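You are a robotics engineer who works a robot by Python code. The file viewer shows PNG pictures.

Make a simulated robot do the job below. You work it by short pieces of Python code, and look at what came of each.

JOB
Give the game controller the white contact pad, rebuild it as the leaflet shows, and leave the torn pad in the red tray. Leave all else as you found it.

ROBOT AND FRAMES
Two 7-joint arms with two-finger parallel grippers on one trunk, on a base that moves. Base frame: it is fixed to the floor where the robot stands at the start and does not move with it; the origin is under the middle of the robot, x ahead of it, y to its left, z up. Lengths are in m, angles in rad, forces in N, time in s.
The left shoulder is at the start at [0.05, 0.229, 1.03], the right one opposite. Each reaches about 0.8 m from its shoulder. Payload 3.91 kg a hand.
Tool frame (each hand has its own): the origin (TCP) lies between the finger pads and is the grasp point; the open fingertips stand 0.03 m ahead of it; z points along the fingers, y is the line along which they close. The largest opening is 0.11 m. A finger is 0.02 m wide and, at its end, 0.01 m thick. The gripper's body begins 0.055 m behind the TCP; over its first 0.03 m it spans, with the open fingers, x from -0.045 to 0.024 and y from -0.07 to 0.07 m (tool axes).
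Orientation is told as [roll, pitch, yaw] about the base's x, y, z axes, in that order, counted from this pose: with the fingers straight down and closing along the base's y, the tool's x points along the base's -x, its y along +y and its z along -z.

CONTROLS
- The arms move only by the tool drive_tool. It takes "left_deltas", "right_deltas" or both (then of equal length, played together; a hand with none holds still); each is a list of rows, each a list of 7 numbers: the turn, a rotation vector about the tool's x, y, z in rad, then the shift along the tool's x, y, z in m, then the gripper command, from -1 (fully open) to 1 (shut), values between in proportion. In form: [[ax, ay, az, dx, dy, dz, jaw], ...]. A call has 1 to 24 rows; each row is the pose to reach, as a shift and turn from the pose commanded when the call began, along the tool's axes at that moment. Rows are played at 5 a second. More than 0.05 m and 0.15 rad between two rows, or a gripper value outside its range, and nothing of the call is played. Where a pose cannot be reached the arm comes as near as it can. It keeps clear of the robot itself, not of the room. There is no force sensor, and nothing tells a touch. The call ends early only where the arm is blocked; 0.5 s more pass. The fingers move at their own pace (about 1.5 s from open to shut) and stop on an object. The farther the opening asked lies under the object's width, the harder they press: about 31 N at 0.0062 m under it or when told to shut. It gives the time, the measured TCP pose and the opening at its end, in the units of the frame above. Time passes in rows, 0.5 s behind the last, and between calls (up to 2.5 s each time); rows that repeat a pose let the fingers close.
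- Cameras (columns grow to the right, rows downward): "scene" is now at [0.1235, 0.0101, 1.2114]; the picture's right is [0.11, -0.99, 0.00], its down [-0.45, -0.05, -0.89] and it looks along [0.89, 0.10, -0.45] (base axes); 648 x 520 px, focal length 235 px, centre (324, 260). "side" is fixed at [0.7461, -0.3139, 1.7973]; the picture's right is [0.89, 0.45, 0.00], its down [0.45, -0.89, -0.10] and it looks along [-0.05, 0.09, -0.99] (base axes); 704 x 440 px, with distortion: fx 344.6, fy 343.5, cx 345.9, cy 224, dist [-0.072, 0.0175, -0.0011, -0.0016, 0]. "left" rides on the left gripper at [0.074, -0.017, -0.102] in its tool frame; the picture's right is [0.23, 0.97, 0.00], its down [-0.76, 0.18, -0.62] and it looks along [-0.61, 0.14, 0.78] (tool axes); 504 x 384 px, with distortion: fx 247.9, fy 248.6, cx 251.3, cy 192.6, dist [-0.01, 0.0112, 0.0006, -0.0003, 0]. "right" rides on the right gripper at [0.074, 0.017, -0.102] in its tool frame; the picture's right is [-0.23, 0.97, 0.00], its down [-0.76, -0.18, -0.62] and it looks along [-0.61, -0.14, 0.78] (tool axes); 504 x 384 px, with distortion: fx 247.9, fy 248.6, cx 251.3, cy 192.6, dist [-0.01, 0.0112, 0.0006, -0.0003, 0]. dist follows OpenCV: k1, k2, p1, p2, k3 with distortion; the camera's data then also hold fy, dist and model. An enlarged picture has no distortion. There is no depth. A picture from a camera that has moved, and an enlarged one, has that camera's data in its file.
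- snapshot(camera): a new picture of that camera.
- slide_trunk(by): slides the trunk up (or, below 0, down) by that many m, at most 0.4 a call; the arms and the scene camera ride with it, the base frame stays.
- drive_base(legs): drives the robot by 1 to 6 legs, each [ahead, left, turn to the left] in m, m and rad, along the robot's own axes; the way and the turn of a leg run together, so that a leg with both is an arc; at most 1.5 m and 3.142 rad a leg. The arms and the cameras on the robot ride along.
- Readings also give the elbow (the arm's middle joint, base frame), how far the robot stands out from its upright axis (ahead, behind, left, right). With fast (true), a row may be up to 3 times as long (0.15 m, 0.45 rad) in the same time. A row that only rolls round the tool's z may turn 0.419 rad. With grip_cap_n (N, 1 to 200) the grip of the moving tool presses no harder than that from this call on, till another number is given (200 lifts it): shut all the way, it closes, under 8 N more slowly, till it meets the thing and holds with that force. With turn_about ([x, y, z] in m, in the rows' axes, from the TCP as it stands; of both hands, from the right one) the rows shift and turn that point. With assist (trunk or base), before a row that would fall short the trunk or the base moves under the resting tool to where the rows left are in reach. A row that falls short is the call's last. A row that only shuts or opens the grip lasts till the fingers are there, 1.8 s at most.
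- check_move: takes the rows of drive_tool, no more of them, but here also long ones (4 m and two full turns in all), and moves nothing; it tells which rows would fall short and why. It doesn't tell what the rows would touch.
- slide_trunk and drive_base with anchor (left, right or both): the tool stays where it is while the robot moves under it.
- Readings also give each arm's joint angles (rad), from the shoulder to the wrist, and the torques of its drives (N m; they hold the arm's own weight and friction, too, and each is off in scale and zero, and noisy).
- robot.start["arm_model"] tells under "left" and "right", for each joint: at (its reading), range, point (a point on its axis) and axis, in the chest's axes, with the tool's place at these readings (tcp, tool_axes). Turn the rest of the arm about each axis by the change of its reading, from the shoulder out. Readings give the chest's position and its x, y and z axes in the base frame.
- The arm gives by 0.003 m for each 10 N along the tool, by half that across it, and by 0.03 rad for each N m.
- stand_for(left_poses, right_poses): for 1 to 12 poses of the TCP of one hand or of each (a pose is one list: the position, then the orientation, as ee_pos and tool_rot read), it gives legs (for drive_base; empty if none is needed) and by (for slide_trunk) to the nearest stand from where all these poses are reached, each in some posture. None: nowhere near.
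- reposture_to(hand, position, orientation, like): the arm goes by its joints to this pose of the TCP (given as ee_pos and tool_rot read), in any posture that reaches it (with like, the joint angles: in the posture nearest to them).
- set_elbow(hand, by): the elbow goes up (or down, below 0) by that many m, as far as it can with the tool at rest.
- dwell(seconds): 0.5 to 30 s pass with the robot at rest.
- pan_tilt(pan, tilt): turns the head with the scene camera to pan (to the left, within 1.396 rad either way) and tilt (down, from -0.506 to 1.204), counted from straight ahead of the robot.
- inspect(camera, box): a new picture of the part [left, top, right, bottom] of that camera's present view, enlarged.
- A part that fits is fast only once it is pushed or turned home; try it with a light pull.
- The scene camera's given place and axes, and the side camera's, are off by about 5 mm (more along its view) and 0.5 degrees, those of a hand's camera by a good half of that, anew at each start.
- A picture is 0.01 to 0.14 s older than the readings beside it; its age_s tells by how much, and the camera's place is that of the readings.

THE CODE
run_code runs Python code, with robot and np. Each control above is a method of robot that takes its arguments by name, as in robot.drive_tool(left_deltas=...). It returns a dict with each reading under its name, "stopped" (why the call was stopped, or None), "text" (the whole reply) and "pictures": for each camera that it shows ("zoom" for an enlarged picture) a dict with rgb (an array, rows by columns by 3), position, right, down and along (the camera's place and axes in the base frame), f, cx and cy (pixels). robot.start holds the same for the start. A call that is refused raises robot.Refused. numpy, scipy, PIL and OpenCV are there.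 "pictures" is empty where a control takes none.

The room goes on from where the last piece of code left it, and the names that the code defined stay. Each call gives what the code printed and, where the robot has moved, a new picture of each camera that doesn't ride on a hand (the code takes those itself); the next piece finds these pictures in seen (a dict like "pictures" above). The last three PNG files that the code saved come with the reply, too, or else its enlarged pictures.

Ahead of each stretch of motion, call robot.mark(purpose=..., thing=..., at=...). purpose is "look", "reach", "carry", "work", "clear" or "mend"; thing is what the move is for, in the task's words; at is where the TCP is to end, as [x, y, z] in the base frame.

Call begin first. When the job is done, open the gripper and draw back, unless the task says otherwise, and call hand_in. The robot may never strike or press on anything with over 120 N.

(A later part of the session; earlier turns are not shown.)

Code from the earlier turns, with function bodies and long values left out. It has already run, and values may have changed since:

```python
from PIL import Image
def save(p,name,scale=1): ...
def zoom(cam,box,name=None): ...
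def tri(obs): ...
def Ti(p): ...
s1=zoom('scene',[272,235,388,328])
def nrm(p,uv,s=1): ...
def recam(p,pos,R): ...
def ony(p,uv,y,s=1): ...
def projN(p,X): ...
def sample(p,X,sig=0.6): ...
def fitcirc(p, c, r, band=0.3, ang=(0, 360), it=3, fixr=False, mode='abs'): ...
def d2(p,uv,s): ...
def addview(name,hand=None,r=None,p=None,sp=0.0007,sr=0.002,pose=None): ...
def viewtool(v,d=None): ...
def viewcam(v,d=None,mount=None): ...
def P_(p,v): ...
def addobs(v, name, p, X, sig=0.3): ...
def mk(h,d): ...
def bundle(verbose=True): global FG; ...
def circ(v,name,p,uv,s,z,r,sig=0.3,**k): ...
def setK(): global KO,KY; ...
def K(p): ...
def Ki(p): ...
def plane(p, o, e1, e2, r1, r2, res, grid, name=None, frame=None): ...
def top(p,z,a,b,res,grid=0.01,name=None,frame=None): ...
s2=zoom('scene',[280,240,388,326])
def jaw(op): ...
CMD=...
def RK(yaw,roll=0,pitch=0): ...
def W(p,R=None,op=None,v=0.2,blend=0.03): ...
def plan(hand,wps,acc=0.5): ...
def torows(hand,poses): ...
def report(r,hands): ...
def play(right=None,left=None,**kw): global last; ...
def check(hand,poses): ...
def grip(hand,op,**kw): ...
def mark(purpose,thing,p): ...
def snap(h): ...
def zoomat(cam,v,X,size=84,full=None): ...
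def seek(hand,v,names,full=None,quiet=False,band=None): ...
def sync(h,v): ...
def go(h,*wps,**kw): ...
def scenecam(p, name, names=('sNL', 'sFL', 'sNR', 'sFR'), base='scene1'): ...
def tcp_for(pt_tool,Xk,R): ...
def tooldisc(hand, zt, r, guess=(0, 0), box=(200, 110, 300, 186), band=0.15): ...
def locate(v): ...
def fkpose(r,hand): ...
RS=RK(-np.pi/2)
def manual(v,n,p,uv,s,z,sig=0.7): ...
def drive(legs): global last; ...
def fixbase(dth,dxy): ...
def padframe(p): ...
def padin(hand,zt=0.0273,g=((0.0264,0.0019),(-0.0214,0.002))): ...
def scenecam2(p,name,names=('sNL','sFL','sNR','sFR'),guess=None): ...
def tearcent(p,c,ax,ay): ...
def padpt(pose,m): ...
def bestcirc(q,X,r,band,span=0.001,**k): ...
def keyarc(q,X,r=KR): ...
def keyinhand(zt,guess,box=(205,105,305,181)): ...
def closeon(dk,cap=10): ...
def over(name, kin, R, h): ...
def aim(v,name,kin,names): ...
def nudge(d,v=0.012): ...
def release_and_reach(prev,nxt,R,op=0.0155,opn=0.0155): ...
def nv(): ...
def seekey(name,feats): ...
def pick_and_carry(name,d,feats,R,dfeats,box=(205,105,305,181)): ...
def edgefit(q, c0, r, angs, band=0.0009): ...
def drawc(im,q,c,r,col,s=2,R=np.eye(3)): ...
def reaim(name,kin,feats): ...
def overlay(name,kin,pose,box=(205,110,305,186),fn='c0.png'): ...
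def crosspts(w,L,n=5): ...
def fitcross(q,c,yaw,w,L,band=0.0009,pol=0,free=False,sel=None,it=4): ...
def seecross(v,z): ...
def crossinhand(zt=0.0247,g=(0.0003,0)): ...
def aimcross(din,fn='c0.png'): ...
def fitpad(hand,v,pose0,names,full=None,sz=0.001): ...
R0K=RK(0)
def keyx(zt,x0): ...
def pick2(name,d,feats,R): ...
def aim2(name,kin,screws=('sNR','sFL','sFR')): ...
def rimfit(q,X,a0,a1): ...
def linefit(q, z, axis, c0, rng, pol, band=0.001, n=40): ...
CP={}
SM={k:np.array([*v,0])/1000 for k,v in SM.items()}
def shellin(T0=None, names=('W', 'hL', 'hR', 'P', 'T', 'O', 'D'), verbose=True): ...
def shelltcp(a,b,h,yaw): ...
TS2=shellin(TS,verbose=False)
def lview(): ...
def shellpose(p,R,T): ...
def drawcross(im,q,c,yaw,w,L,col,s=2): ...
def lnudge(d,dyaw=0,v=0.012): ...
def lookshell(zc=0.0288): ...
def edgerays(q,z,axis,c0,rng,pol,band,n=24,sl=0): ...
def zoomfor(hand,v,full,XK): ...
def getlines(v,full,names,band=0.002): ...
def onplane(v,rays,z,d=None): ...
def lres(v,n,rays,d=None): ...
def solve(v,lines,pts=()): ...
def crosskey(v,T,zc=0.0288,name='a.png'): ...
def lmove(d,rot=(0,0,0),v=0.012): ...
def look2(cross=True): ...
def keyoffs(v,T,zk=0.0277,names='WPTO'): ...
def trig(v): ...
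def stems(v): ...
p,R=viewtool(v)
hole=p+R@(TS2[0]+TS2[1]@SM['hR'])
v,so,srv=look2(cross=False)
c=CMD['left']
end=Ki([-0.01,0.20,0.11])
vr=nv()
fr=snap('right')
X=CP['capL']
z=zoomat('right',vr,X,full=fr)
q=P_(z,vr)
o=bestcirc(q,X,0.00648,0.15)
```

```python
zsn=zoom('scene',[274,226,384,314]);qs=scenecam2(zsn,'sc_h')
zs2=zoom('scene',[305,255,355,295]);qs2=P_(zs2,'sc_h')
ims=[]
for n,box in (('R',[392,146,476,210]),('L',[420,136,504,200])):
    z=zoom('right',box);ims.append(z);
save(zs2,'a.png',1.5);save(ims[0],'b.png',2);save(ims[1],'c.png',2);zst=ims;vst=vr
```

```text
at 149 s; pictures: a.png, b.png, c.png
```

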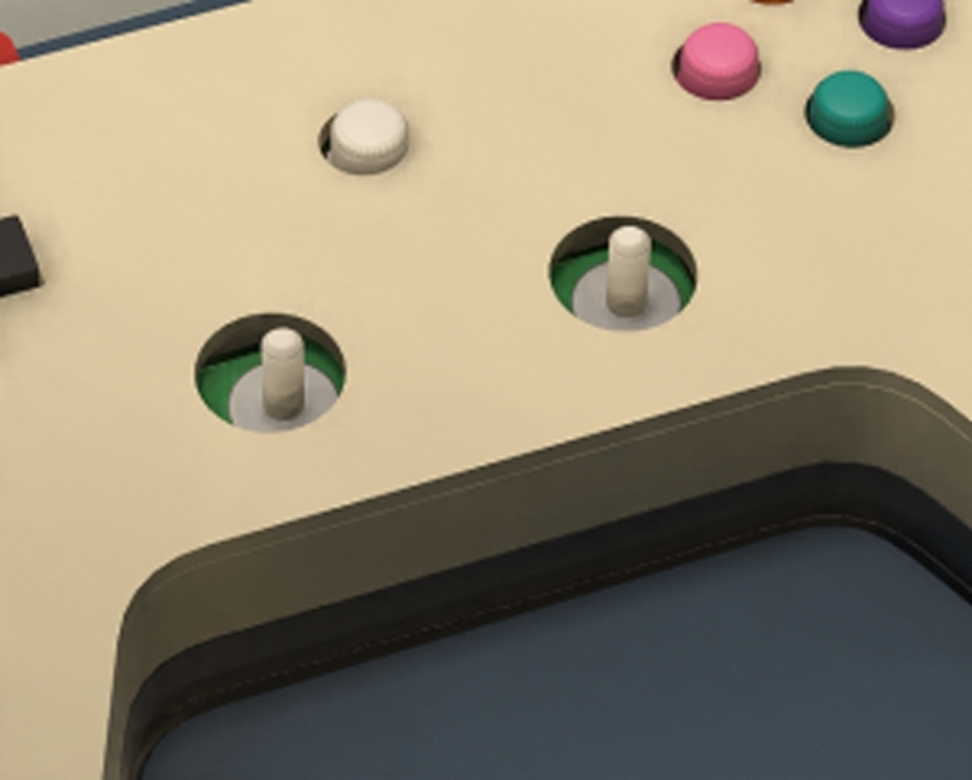

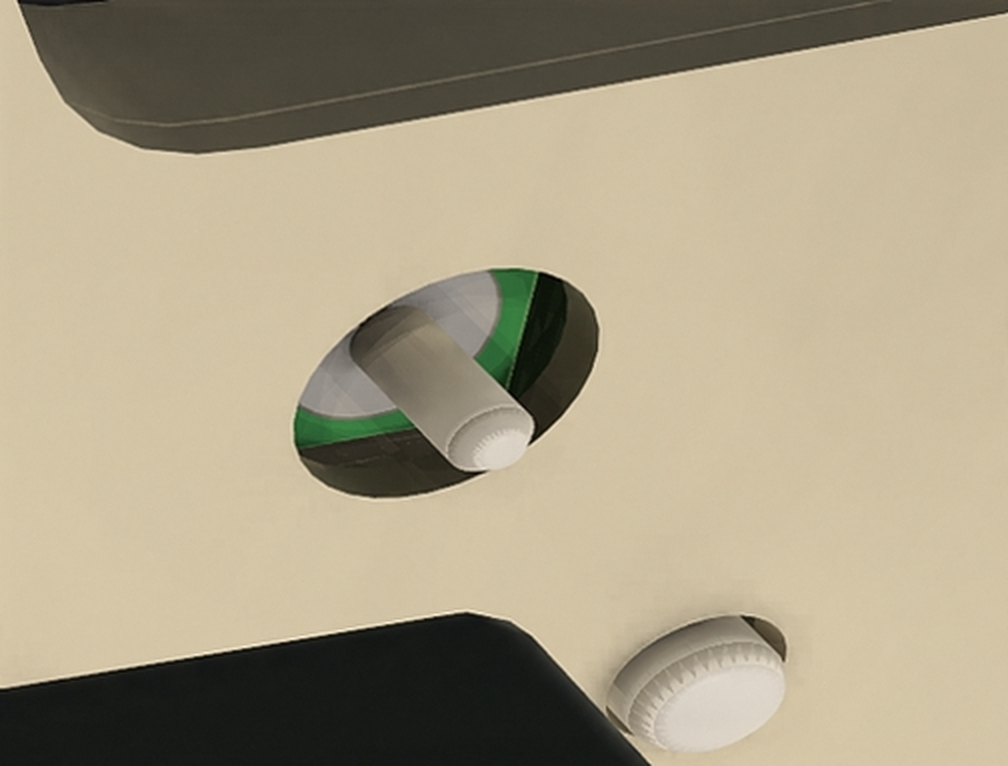

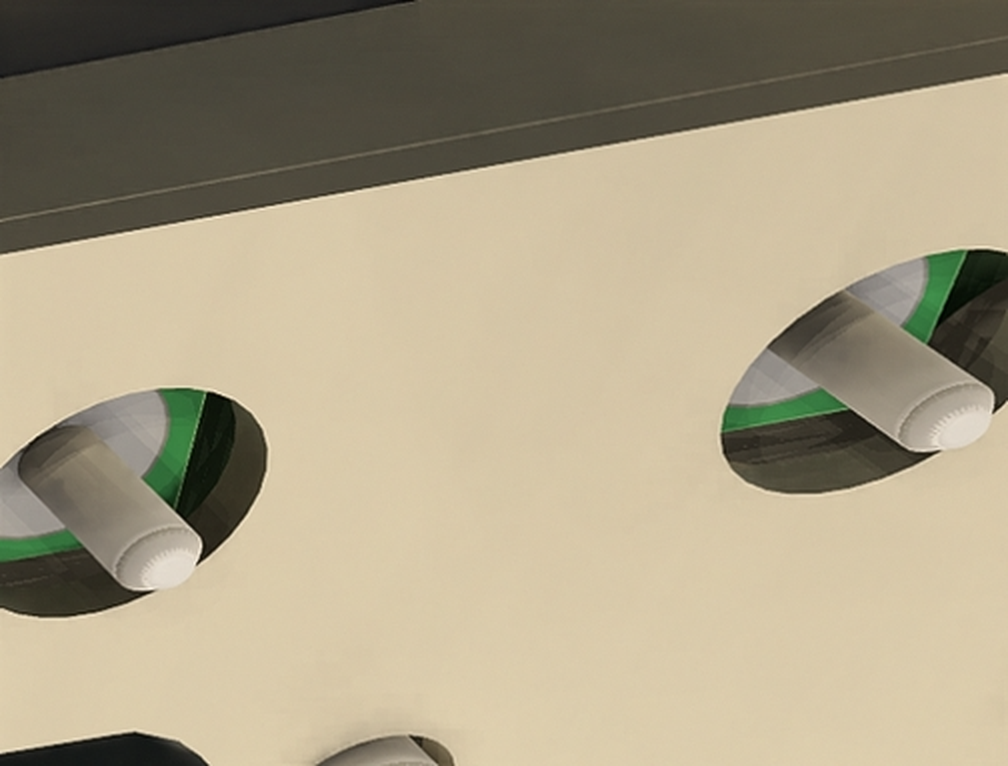

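```python
f15=lambda u:(np.array(u)+.5)/1.5-.5;f2=lambda u:(np.array(u)+.5)/2-.5
tR,e=tri([(qs2,f15((629,237))),(P_(zst[0],vst),f2((501,451)))]);print(np.round(K(tR)*1000,2),e)
tL,e=tri([(qs2,f15((282,339))),(P_(zst[1],vst),f2((961,430)))]);print(np.round(K(tL)*1000,2),e)
HN={}
for n,g in (('hL',(-0.0055,0.019)),('hR',(-0.0057,-0.0208))):
    o=bestcirc(qs2,Ki([*g,0.0261]),0.00793,0.12,mode='up');print(n,np.round(K(o[0])*1000,2),o[1:]);HN[n]=o[0]
g=Ki([-0.0554,-0.1357,0.0210])
CMD['right']['p']=CMD['right']['p']+Ki([0.0004,0.0003,-0.0006])-KO
mark('reach','left stick cap',g)
go('right',W(g,v=0.07))
vr=nv();fr=snap('right');seek('right',vr,['sNR'],fr,band=0.4);locate(vr)
o,z=tooldisc('right',0.0195,0.00648);print(np.round(o[0]*1000,2),o[1:]);save(z,'a.png',2)
```

```text
[ -5.04 -21.18  31.2 ] [0.00010926156742208117, 0.00010926156742211462]
[-5.24 18.2  31.15] [0.00013169292557585146, 0.00013169292557572155]
hL [-5.34 19.62 26.1 ] (np.float64(0.00795950647194047), 2.6165628786059547e-05, 0.9888888888888889)
hR [ -5.74 -20.42  26.1 ] (np.float64(0.00795124121319653), 3.827321366148013e-05, 0.9888888888888889)
right t 150.0 K [ -57.3 -135.6   21.5] meas-cmd [-1.9  0.1  0.5] [ 0.  2. -0.] open 0.0282 q [1.281, 1.269, -1.445, 2.286, -1.735, 1.513, -2.124] tq [6.27, 2.07, 4.47, 1.52, -0.13, -0.24, -0.17] stopped None
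r54 sNR [-0.55  0.02  0.  ] 3.46 1.0
r54 tool K [ -56.87 -135.66   21.71] vs cmd [-1.47  0.04  0.71] rot [ 0.4  1.9 -0.4] maxres 0.0
[-0.75 -0.32 19.5 ] (np.float64(0.006411794984983921), 1.387377184705824e-05, 1.0)
at 150 s; pictures: scene, side, a.png
```

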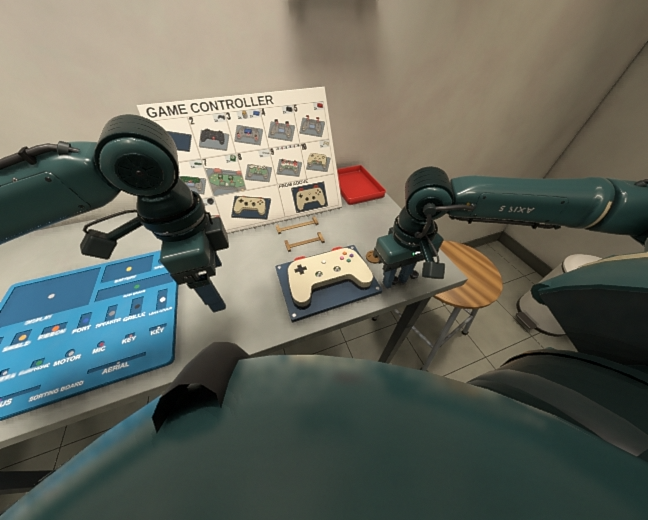

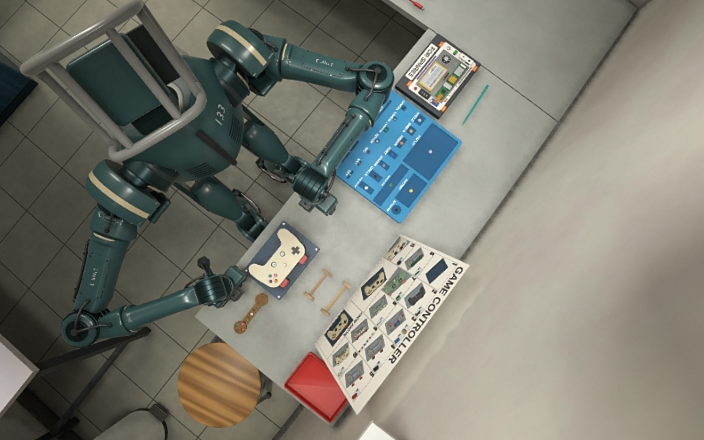

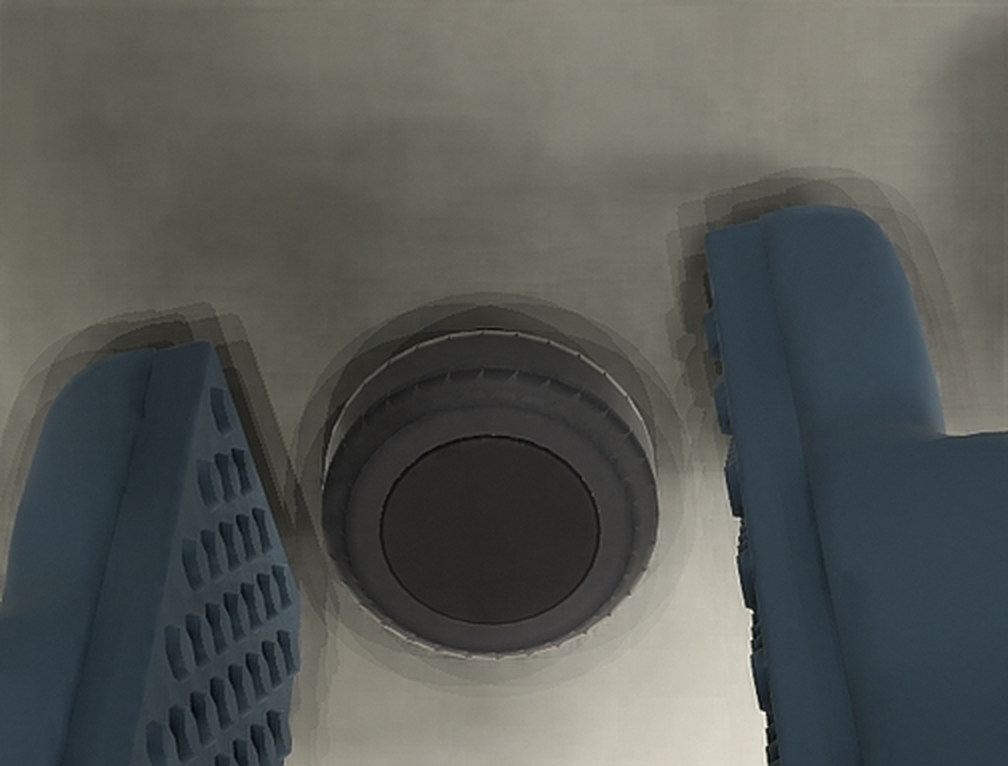

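```python
grip('right',0.010,grip_cap_n=22)
o,z=tooldisc('right',0.0202,0.00648);print(np.round(o[0]*1000,2),o[1:]);cin=o[0].copy()
uv=projN(P_(seen['side'],'side'),Ki([-0.006,0,0.026]));print(uv)
l,t=int(uv[0]-58),int(uv[1]-36)
zz=zoom('side',[l,t,l+116,t+73]);q=P_(zz,'side')
top(q,0.0261,(-0.02,0.01),(-0.035,0.035),0.00007,grid=0.005,name='a.png')
for n,g in (('hL',(-0.0055,0.0196)),('hR',(-0.0057,-0.0204))):
    o=bestcirc(q,Ki([*g,0.0261]),0.00793,0.15,mode='up',fixr=True);c=o[0]
    s=bestcirc(q,c+[0,0,0.0055],0.0022,0.4,span=0.0006,fixr=True,mode='down');print(n,np.round(K(c)*1000,2),o[3],'stem-hole',np.round((K(s[0])-K(c))*1000,2),s[3])
# discs seen by the scene camera
for n in ('hL','hR'):
    o=bestcirc(qs2,HN[n]+[0,0,-0.0051],0.0058,0.12,span=0.0006,fixr=True,mode='down',ang=(-95+np.degrees(KY),55+np.degrees(KY)));print(n,'disc-hole',np.round((K(o[0])-K(HN[n]))*1000,2),o[3])
```

```text
right t 151.2 K [ -57.1 -135.6   21.3] meas-cmd [-1.7  0.1  0.3] [ 0.  0. -0.] open 0.0186 q [1.281, 1.269, -1.447, 2.286, -1.735, 1.513, -2.124] tq [6.7, 1.76, 4.27, 1.59, -0.09, -0.13, -0.18] stopped None
[-1.15  0.03 20.2 ] (np.float64(0.006459243995029708), 1.4853220440977973e-05, 1.0)
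[277.9179 258.7252]
hL [-4.98 18.9  26.1 ] 0.8777777777777778 stem-hole [-0.15 -1.98  5.5 ] 0.6333333333333333
hR [ -5.38 -20.99  26.1 ] 0.9333333333333333 stem-hole [ 0.26 -1.28  5.5 ] 0.6333333333333333
hL disc-hole [-0.78 -1.17 -5.1 ] 0.7444444444444445
hR disc-hole [-0.06 -0.61 -5.1 ] 0.7555555555555555
at 151 s; pictures: scene, side, a.png
```

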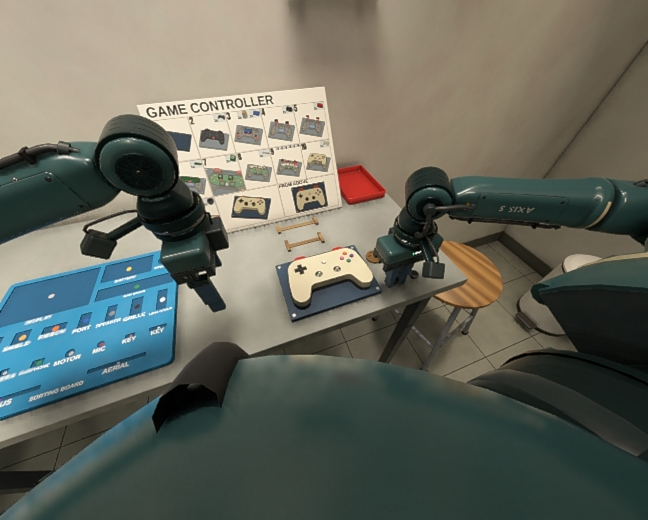

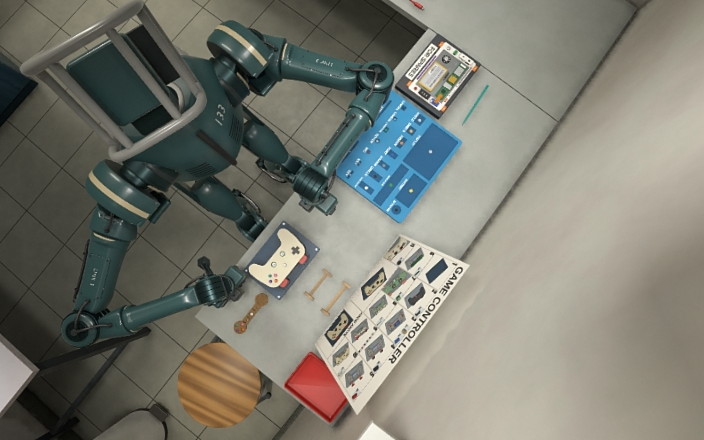

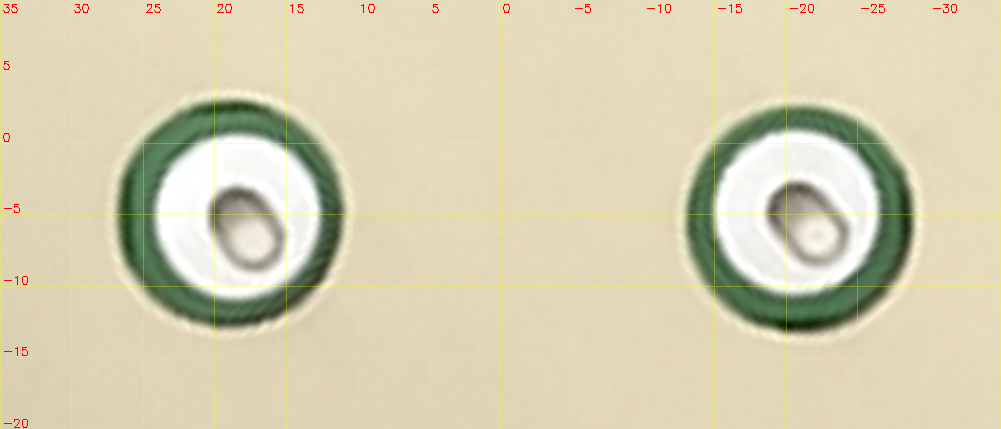

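```python
SO=dict(hL=np.array([-0.0008,-0.00105,0]),hR=np.array([-0.00015,-0.00055,0]))
ZT=0.0325;CH=0.0143
def captcp(n,h): return Ki(K(HN[n])*[1,1,0]+SO[n]+[0,0,ZT+h])-R0K@(cin+[0,0,CH])
CMD['right']['p']=CMD['right']['p']+Ki([-0.0008,0.0,0.0004])-KO
p0=CMD['right']['p'].copy();t=captcp('hL',0.003)
mark('carry','left stick cap',captcp('hL',-0.0058))
go('right',W(p0+[0,0,0.066],v=0.15,blend=0.03),W(t+[0,0,0.018],v=0.2,blend=0.012),W(t,v=0.05))
def aimcap(n,screws=('sFL','sFR','sNR','sNL'),img=True):
    v=nv();full=snap('right');seek('right',v,screws,full,band=0.4,quiet=True);p,R=locate(v);offs=[]
    for m in ('hL','hR'):
        z=zoomat('right',v,HN[m],full=full);q=P_(z,v)
        ang=(125+np.degrees(KY),235+np.degrees(KY)) if m==n else (0,360)
        o=bestcirc(q,HN[m],0.00795,0.1,span=0.0006,mode='up',fixr=True,ang=ang);print(m,'seen - known',np.round((K(o[0])-K(HN[m]))*1000,2),round(o[3],2))
    o,zc_=tooldisc('right',cin[2],0.00648,guess=cin[:2]);print('cap in hand',np.round(o[0]*1000,2),round(o[1]*1000,3),o[3])
    foot=K(p+R@(cin+[0,0,CH]));err=foot-(K(HN[n])*[1,1,0]+SO[n]+[0,0,ZT]);print('foot rel. to stem tip',np.round(err*1000,2))
    z=zoom('right',[200,90,300,166]);q=P_(z,v);im=np.array(Image.fromarray(z['rgb']).resize((1008,768),Image.LANCZOS))
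    drawc(im,q,HN[n],0.00795,(0,0,255));drawc(im,q,HN[n]+Ki(SO[n])-KO+[0,0,-0.0051],0.0058,(255,0,0));Image.fromarray(im).save('a.png');save(full,'b.png',2)
    return err,v
err,v=aimcap('hL')
z=zoom('scene',[295,245,355,293]);save(z,'c.png',1.5)
```

```text
right t 153.4 K [-8.6 17.7 70.7] meas-cmd [-1.3 -0.9  0.7] [ 0.  0. -0.] open 0.0186 q [1.419, 0.682, -1.408, 2.066, -1.642, 1.686, -1.772] tq [9.52, 0.52, 4.73, 0.93, -0.15, -0.15, -0.2] stopped None
r55 tool K [-8.13 18.16 70.73] vs cmd [-0.83 -0.38  0.73] rot [-0.1 -0.7 -0.9] maxres 0.8
hL seen - known [ 0.25 -0.48  0.  ] 1.0
hR seen - known [ 0.22 -0.33  0.  ] 1.0
cap in hand [-1.16  0.02 20.2 ] 6.447 0.9555555555555556
foot rel. to stem tip [-0.81 -0.38  3.73]
at 153 s; pictures: scene, side, a.png, b.png, c.png
```

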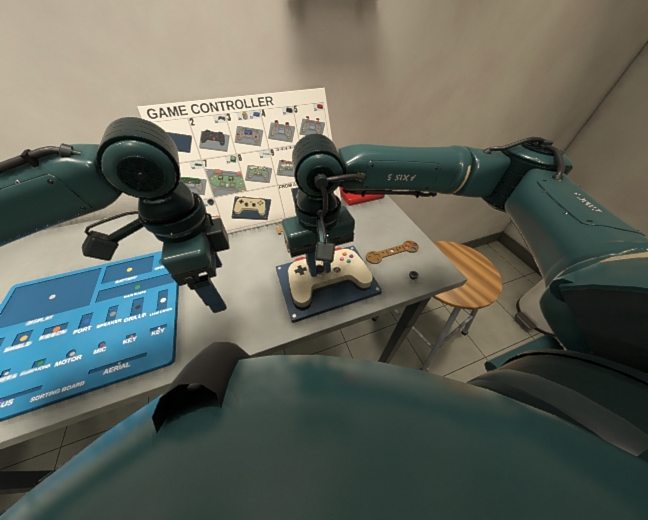

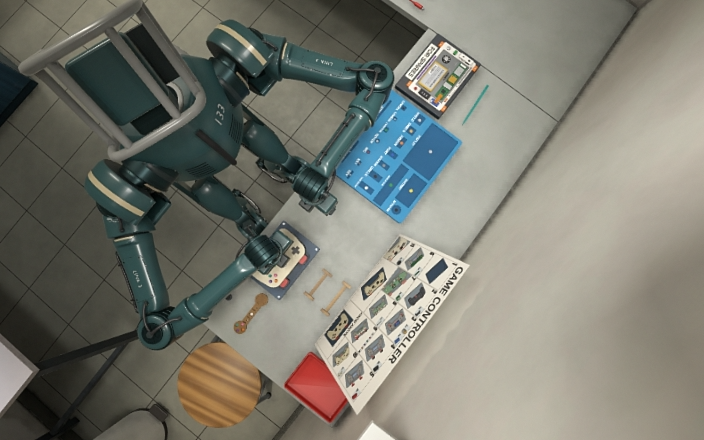

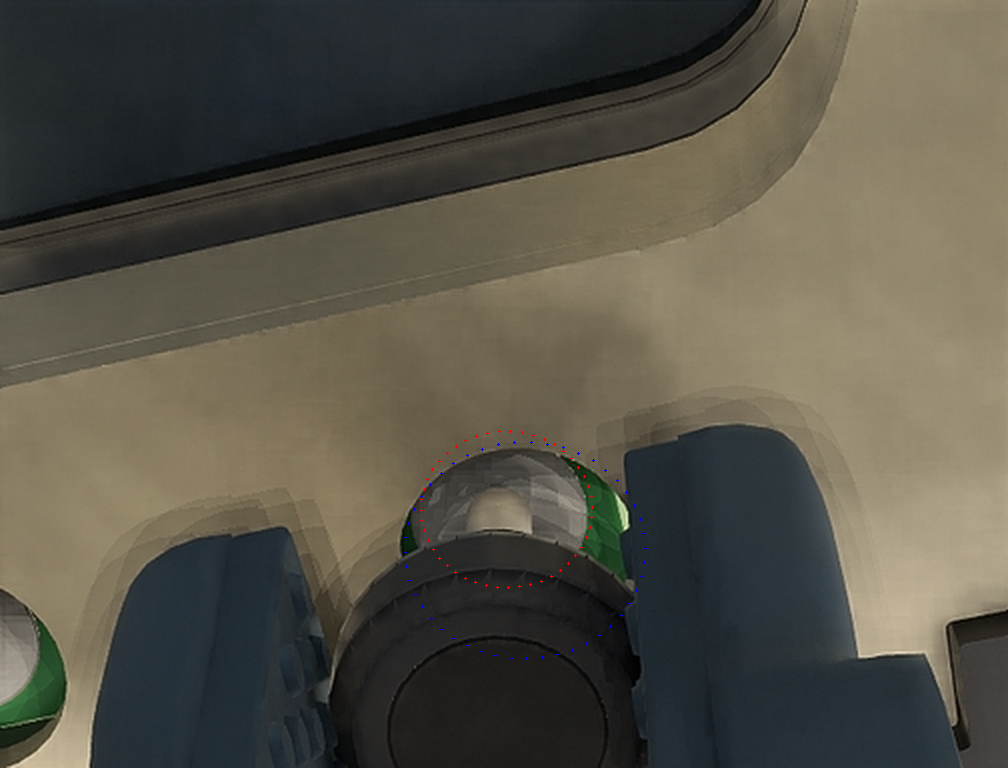

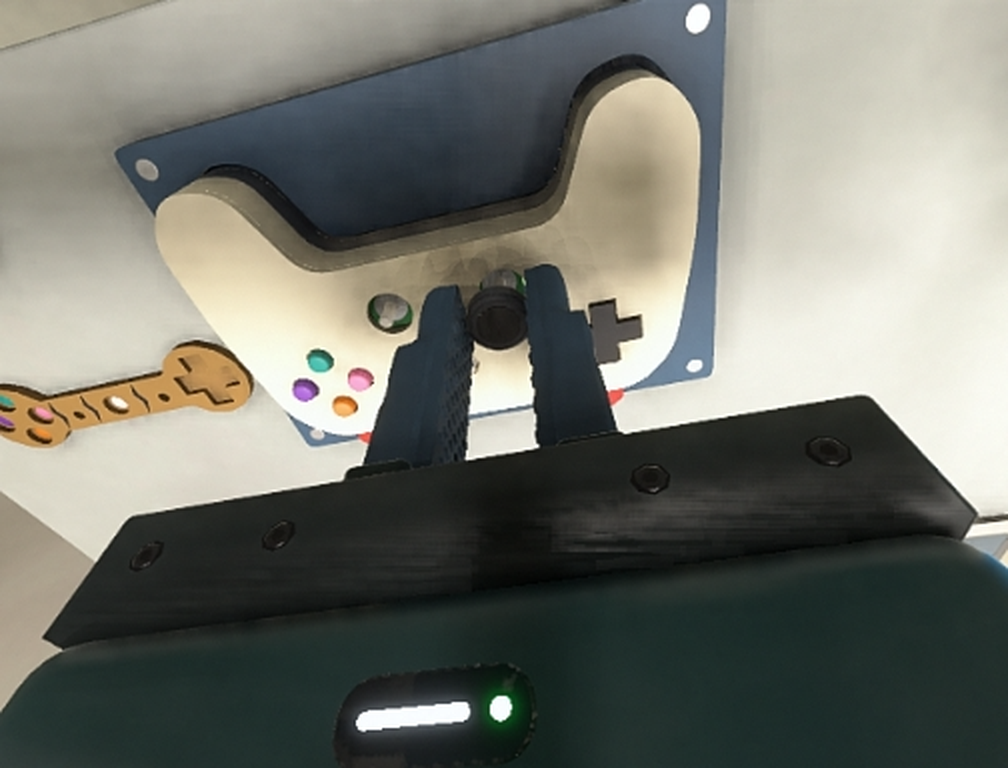

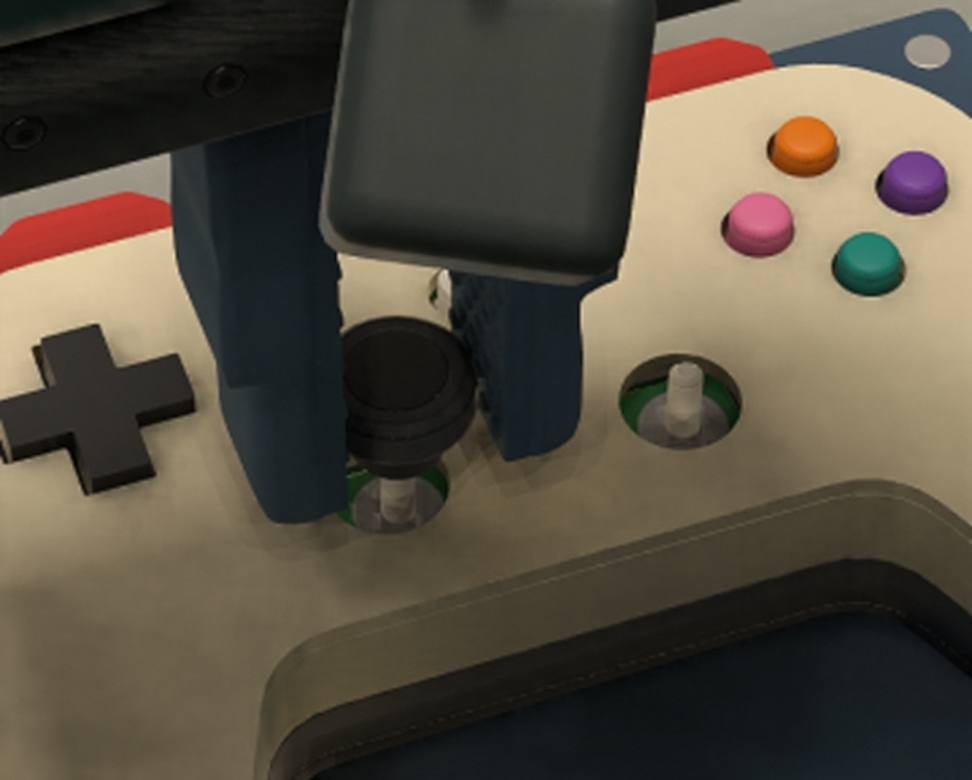

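```python
HN['hL']=HN['hL']+Ki([0.00024,-0.00045,0])-KO;HN['hR']=HN['hR']+Ki([0.00022,-0.00035,0])-KO
nudge([0.00105,0.0,-0.0025])
err,v=aimcap('hL')
```

```text
right t 154.0 K [-6.5 17.5 68.4] meas-cmd [-0.3 -1.   0.9] [ 0.  2. -2.] open 0.0186 q [1.414, 0.679, -1.412, 2.058, -1.649, 1.681, -1.778] tq [9.82, -0.32, 4.96, 0.75, -0.22, -0.16, -0.21] stopped None
r56 tool K [-5.89 18.34 68.03] vs cmd [ 0.36 -0.2   0.53] rot [-0.1  0.2 -1.5] maxres 0.7
hL seen - known [ 0.03 -0.04  0.  ] 1.0
hR seen - known [ 0.01 -0.    0.  ] 0.99
cap in hand [-1.16  0.02 20.2 ] 6.446 0.9555555555555556
foot rel. to stem tip [1.16 0.25 1.03]
at 154 s; pictures: scene, side, a.png, b.png
```

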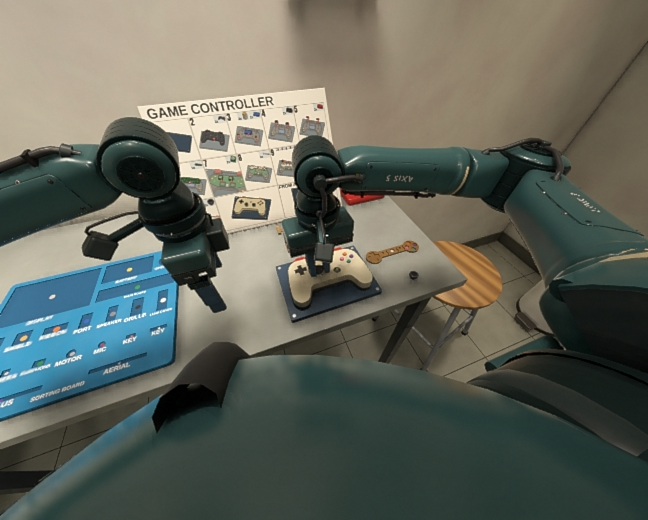

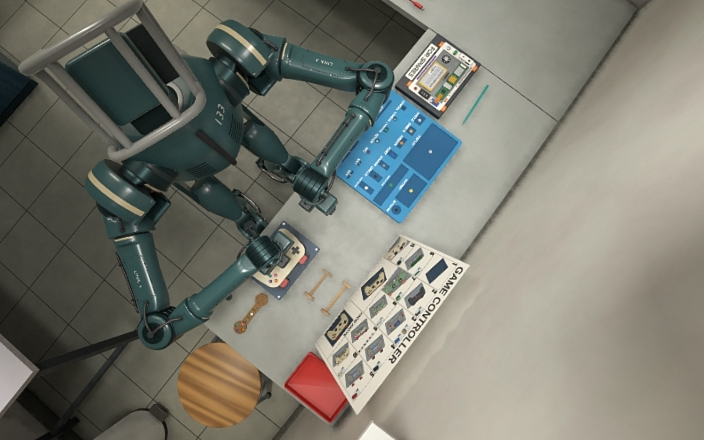

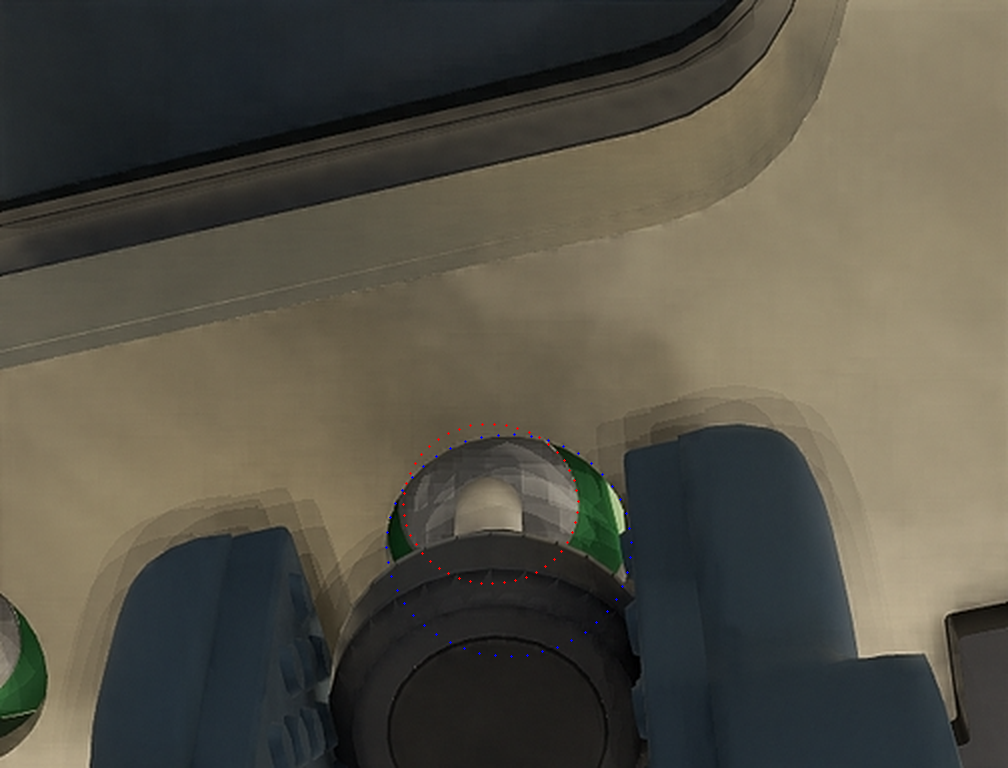

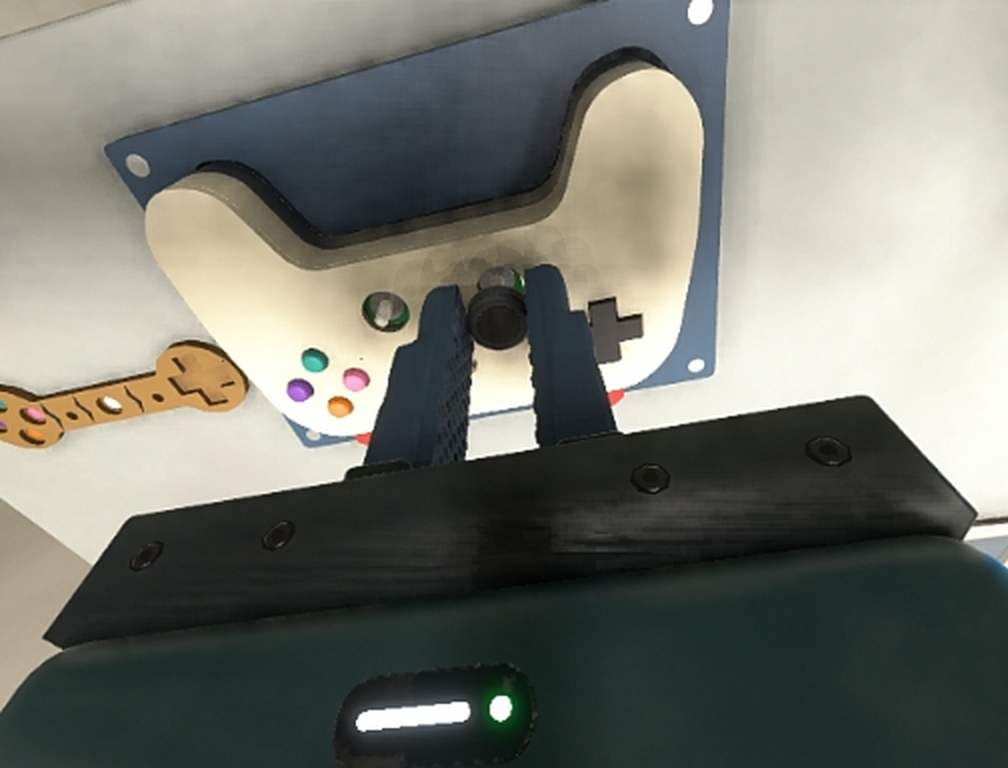

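```python
nudge([-0.0010,-0.0002,-0.0003],v=0.008)
err,v=aimcap('hL')
```

```text
right t 154.5 K [-7.4 18.  67.2] meas-cmd [-0.2 -0.4  0. ] [ 0.  0. -0.] open 0.0186 q [1.412, 0.682, -1.414, 2.065, -1.653, 1.679, -1.777] tq [9.47, 0.2, 4.97, 1.78, -0.18, -0.19, -0.16] stopped None
r57 tool K [-7.23 17.88 66.95] vs cmd [ 0.01 -0.46 -0.25] rot [-0.6 -0.3 -0.5] maxres 1.0
hL seen - known [-0.01 -0.02  0.  ] 1.0
hR seen - known [-0.01  0.04  0.  ] 0.98
cap in hand [-1.16  0.02 20.2 ] 6.448 0.9555555555555556
foot rel. to stem tip [-0.16 -0.24 -0.05]
at 155 s; pictures: scene, side, a.png, b.png
```

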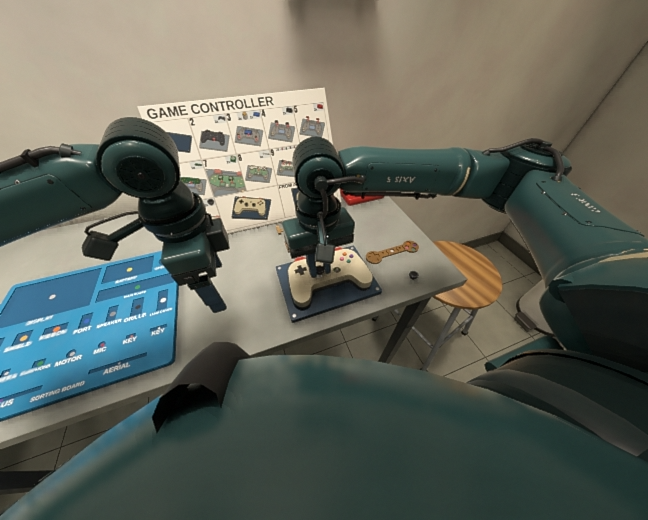

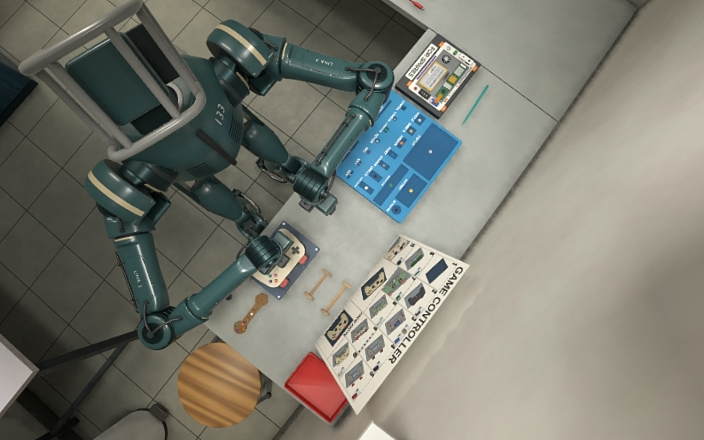

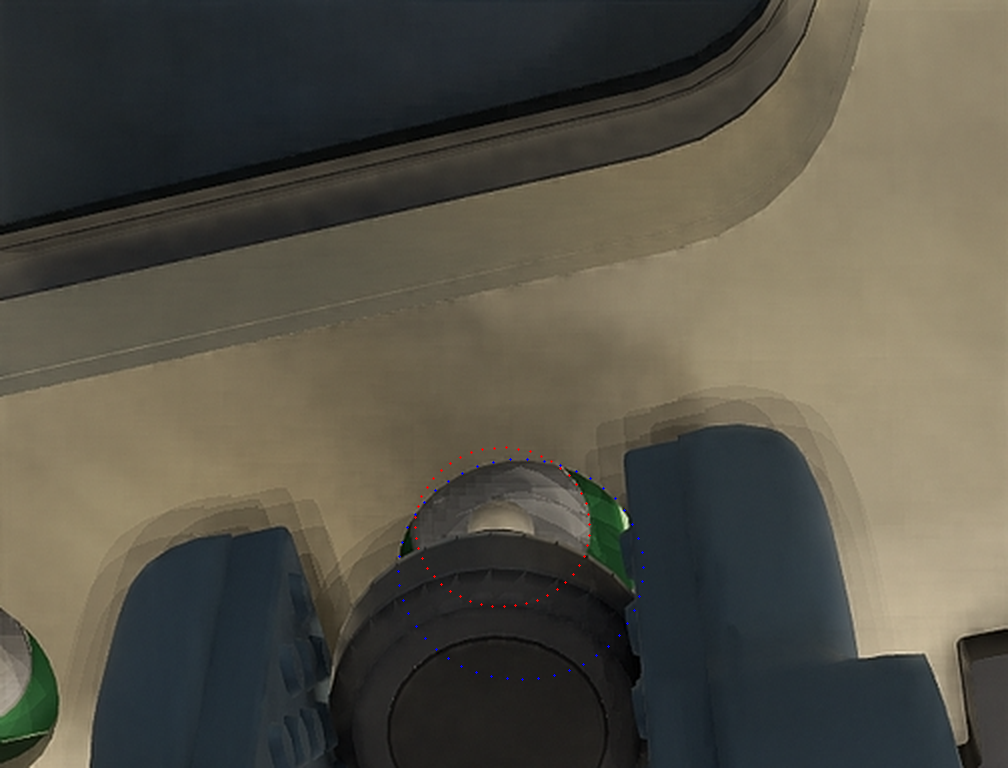

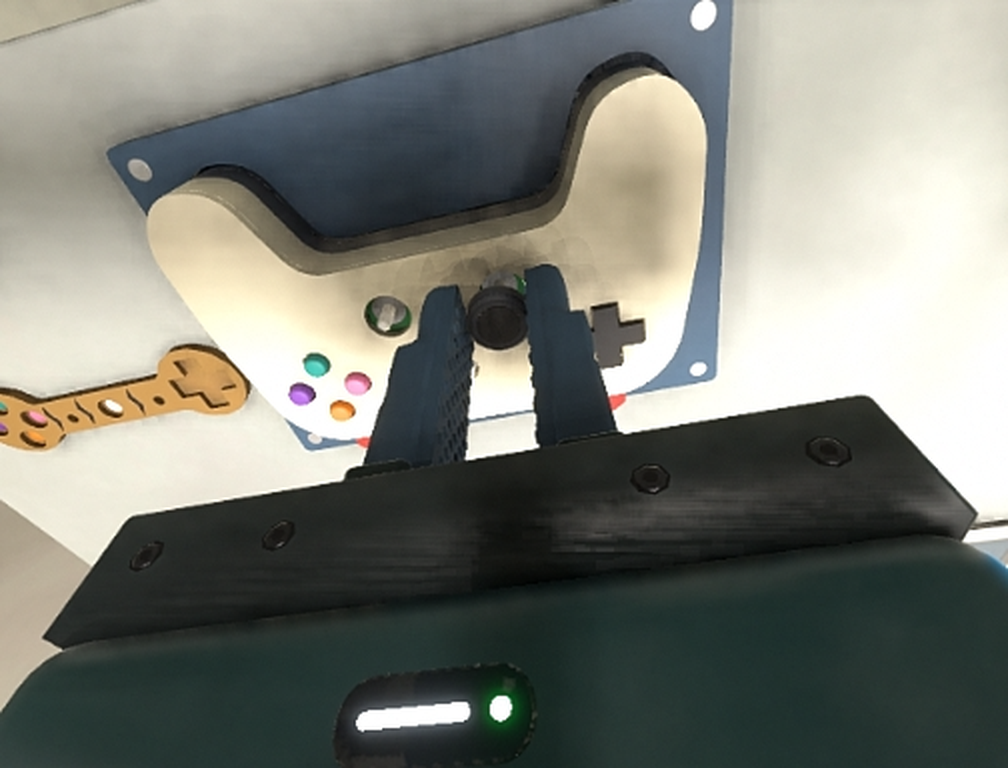

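```python
nudge([0.0,0.0001,-0.0060],v=0.008)
err,v=aimcap('hL')
z=zoom('scene',[295,245,355,293]);save(z,'c.png',1.5)
```

```text
right t 155.6 K [-6.9 19.1 62.1] meas-cmd [0.3 0.7 0.9] [ 0.  0. -0.] open 0.0186 q [1.403, 0.681, -1.419, 2.061, -1.665, 1.672, -1.777] tq [9.46, 0.3, 4.35, 0.91, -0.12, -0.19, -0.19] stopped None
r58 tool K [-6.76 18.75 62.31] vs cmd [0.49 0.31 1.11] rot [ 1.2  0.2 -0.6] maxres 0.8
hL seen - known [ 0.04 -0.1   0.  ] 0.96
hR seen - known [ 0.   -0.02  0.  ] 0.97
cap in hand [-1.16  0.02 20.2 ] 6.446 0.9555555555555556
foot rel. to stem tip [ 0.28  0.69 -4.69]
at 156 s; pictures: scene, side, a.png, b.png, c.png
```

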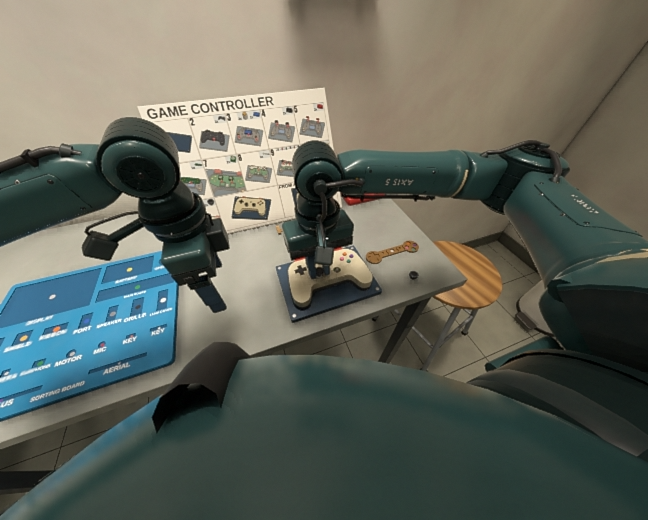

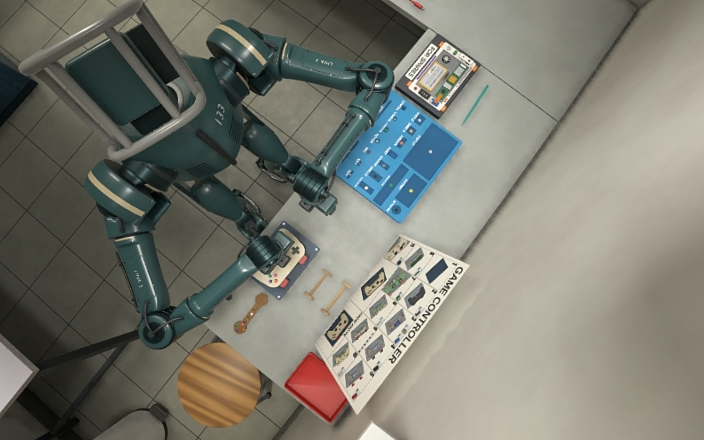

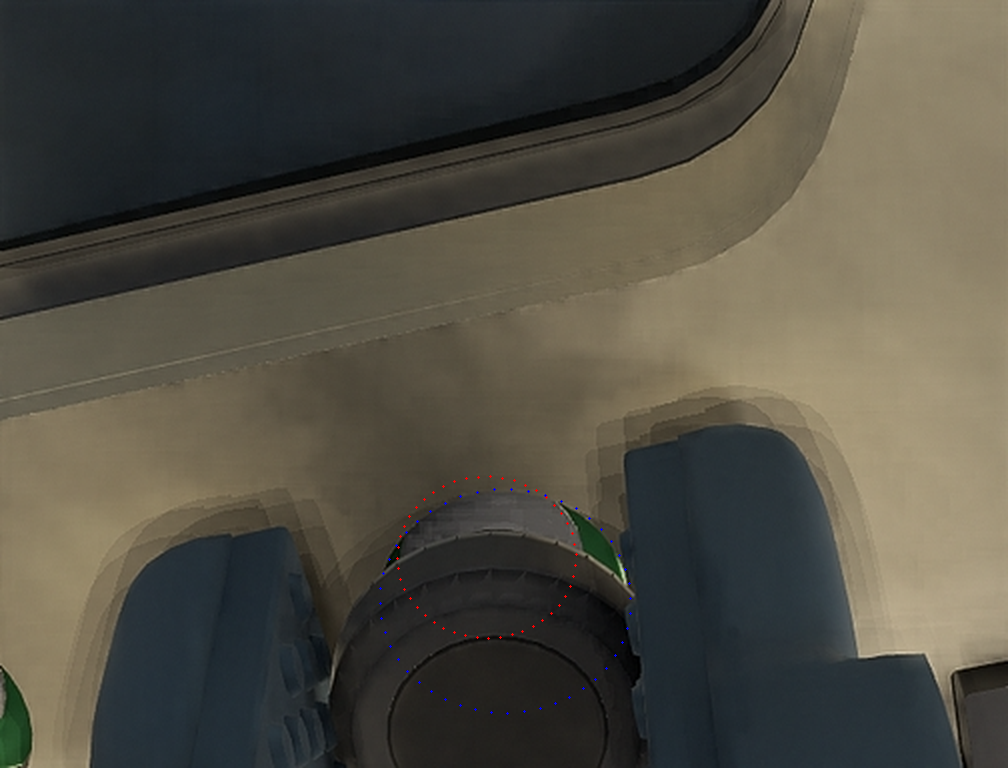

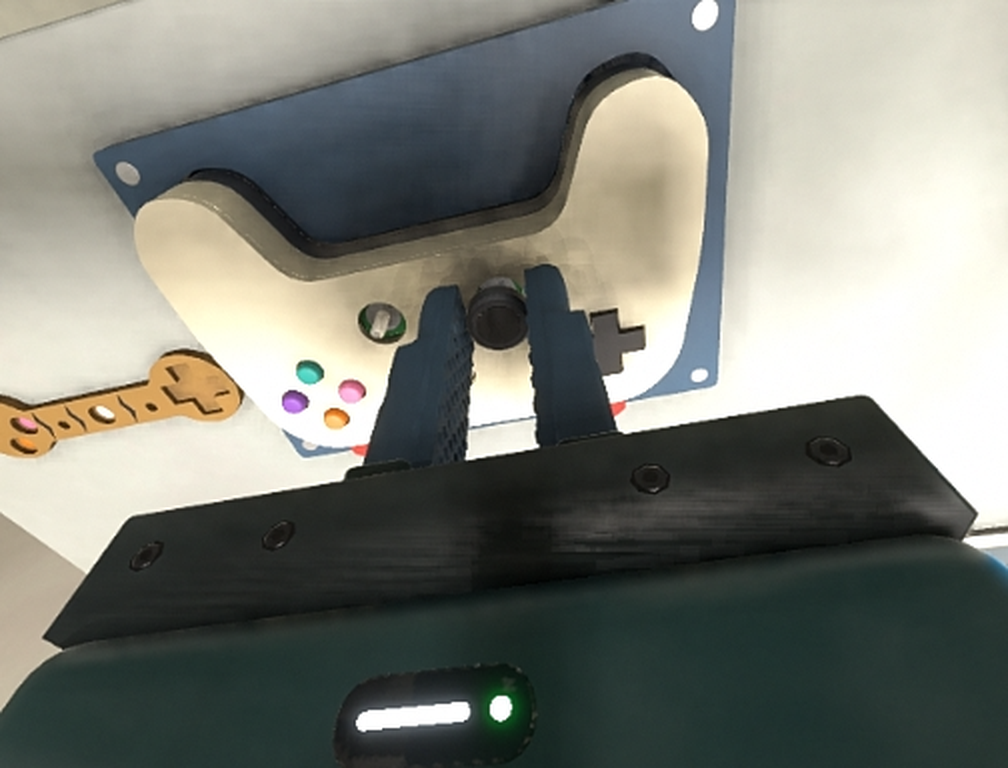

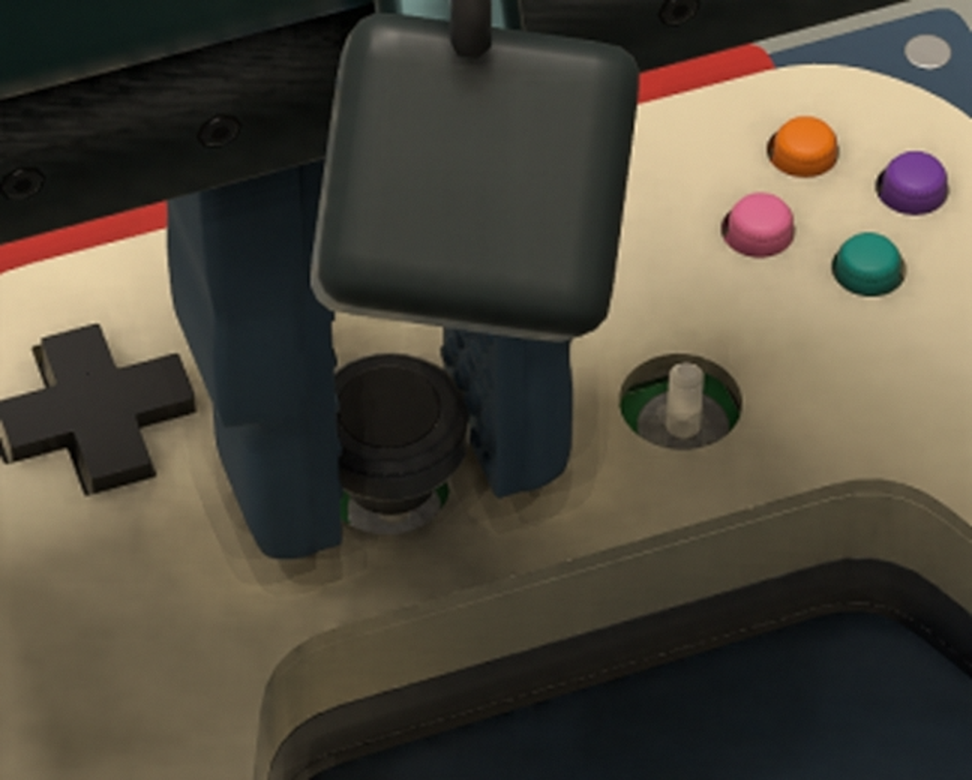

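```python
mark('work','left stick cap',captcp('hL',-0.0058))
nudge([0.0,-0.0002,-0.0055],v=0.01)
err,v=aimcap('hL');p,R=viewtool(v);print('cap top z',K(p+R@cin)[2]*1000)
```

```text
right t 156.3 K [-6.5 17.8 61. ] meas-cmd [ 0.8 -0.5  5.3] [-0. -2.  2.] open 0.0186 q [1.398, 0.682, -1.422, 2.059, -1.67, 1.667, -1.78] tq [6.62, 0.46, 2.35, 0.05, -0.63, -0.43, -0.26] stopped None
r59 tool K [-6.13 18.66 60.25] vs cmd [1.11 0.42 4.55] rot [-0.5 -1.9 -1.5] maxres 2.2
hL seen - known [-0.06  0.08  0.  ] 0.66
hR seen - known [-0.07  0.11  0.  ] 0.99
cap in hand [-1.15  0.02 20.2 ] 6.456 0.9444444444444444
foot rel. to stem tip [ 0.99  0.57 -6.75]
cap top z 40.05243195014141
at 161 s; pictures: scene, side, a.png, b.png
```

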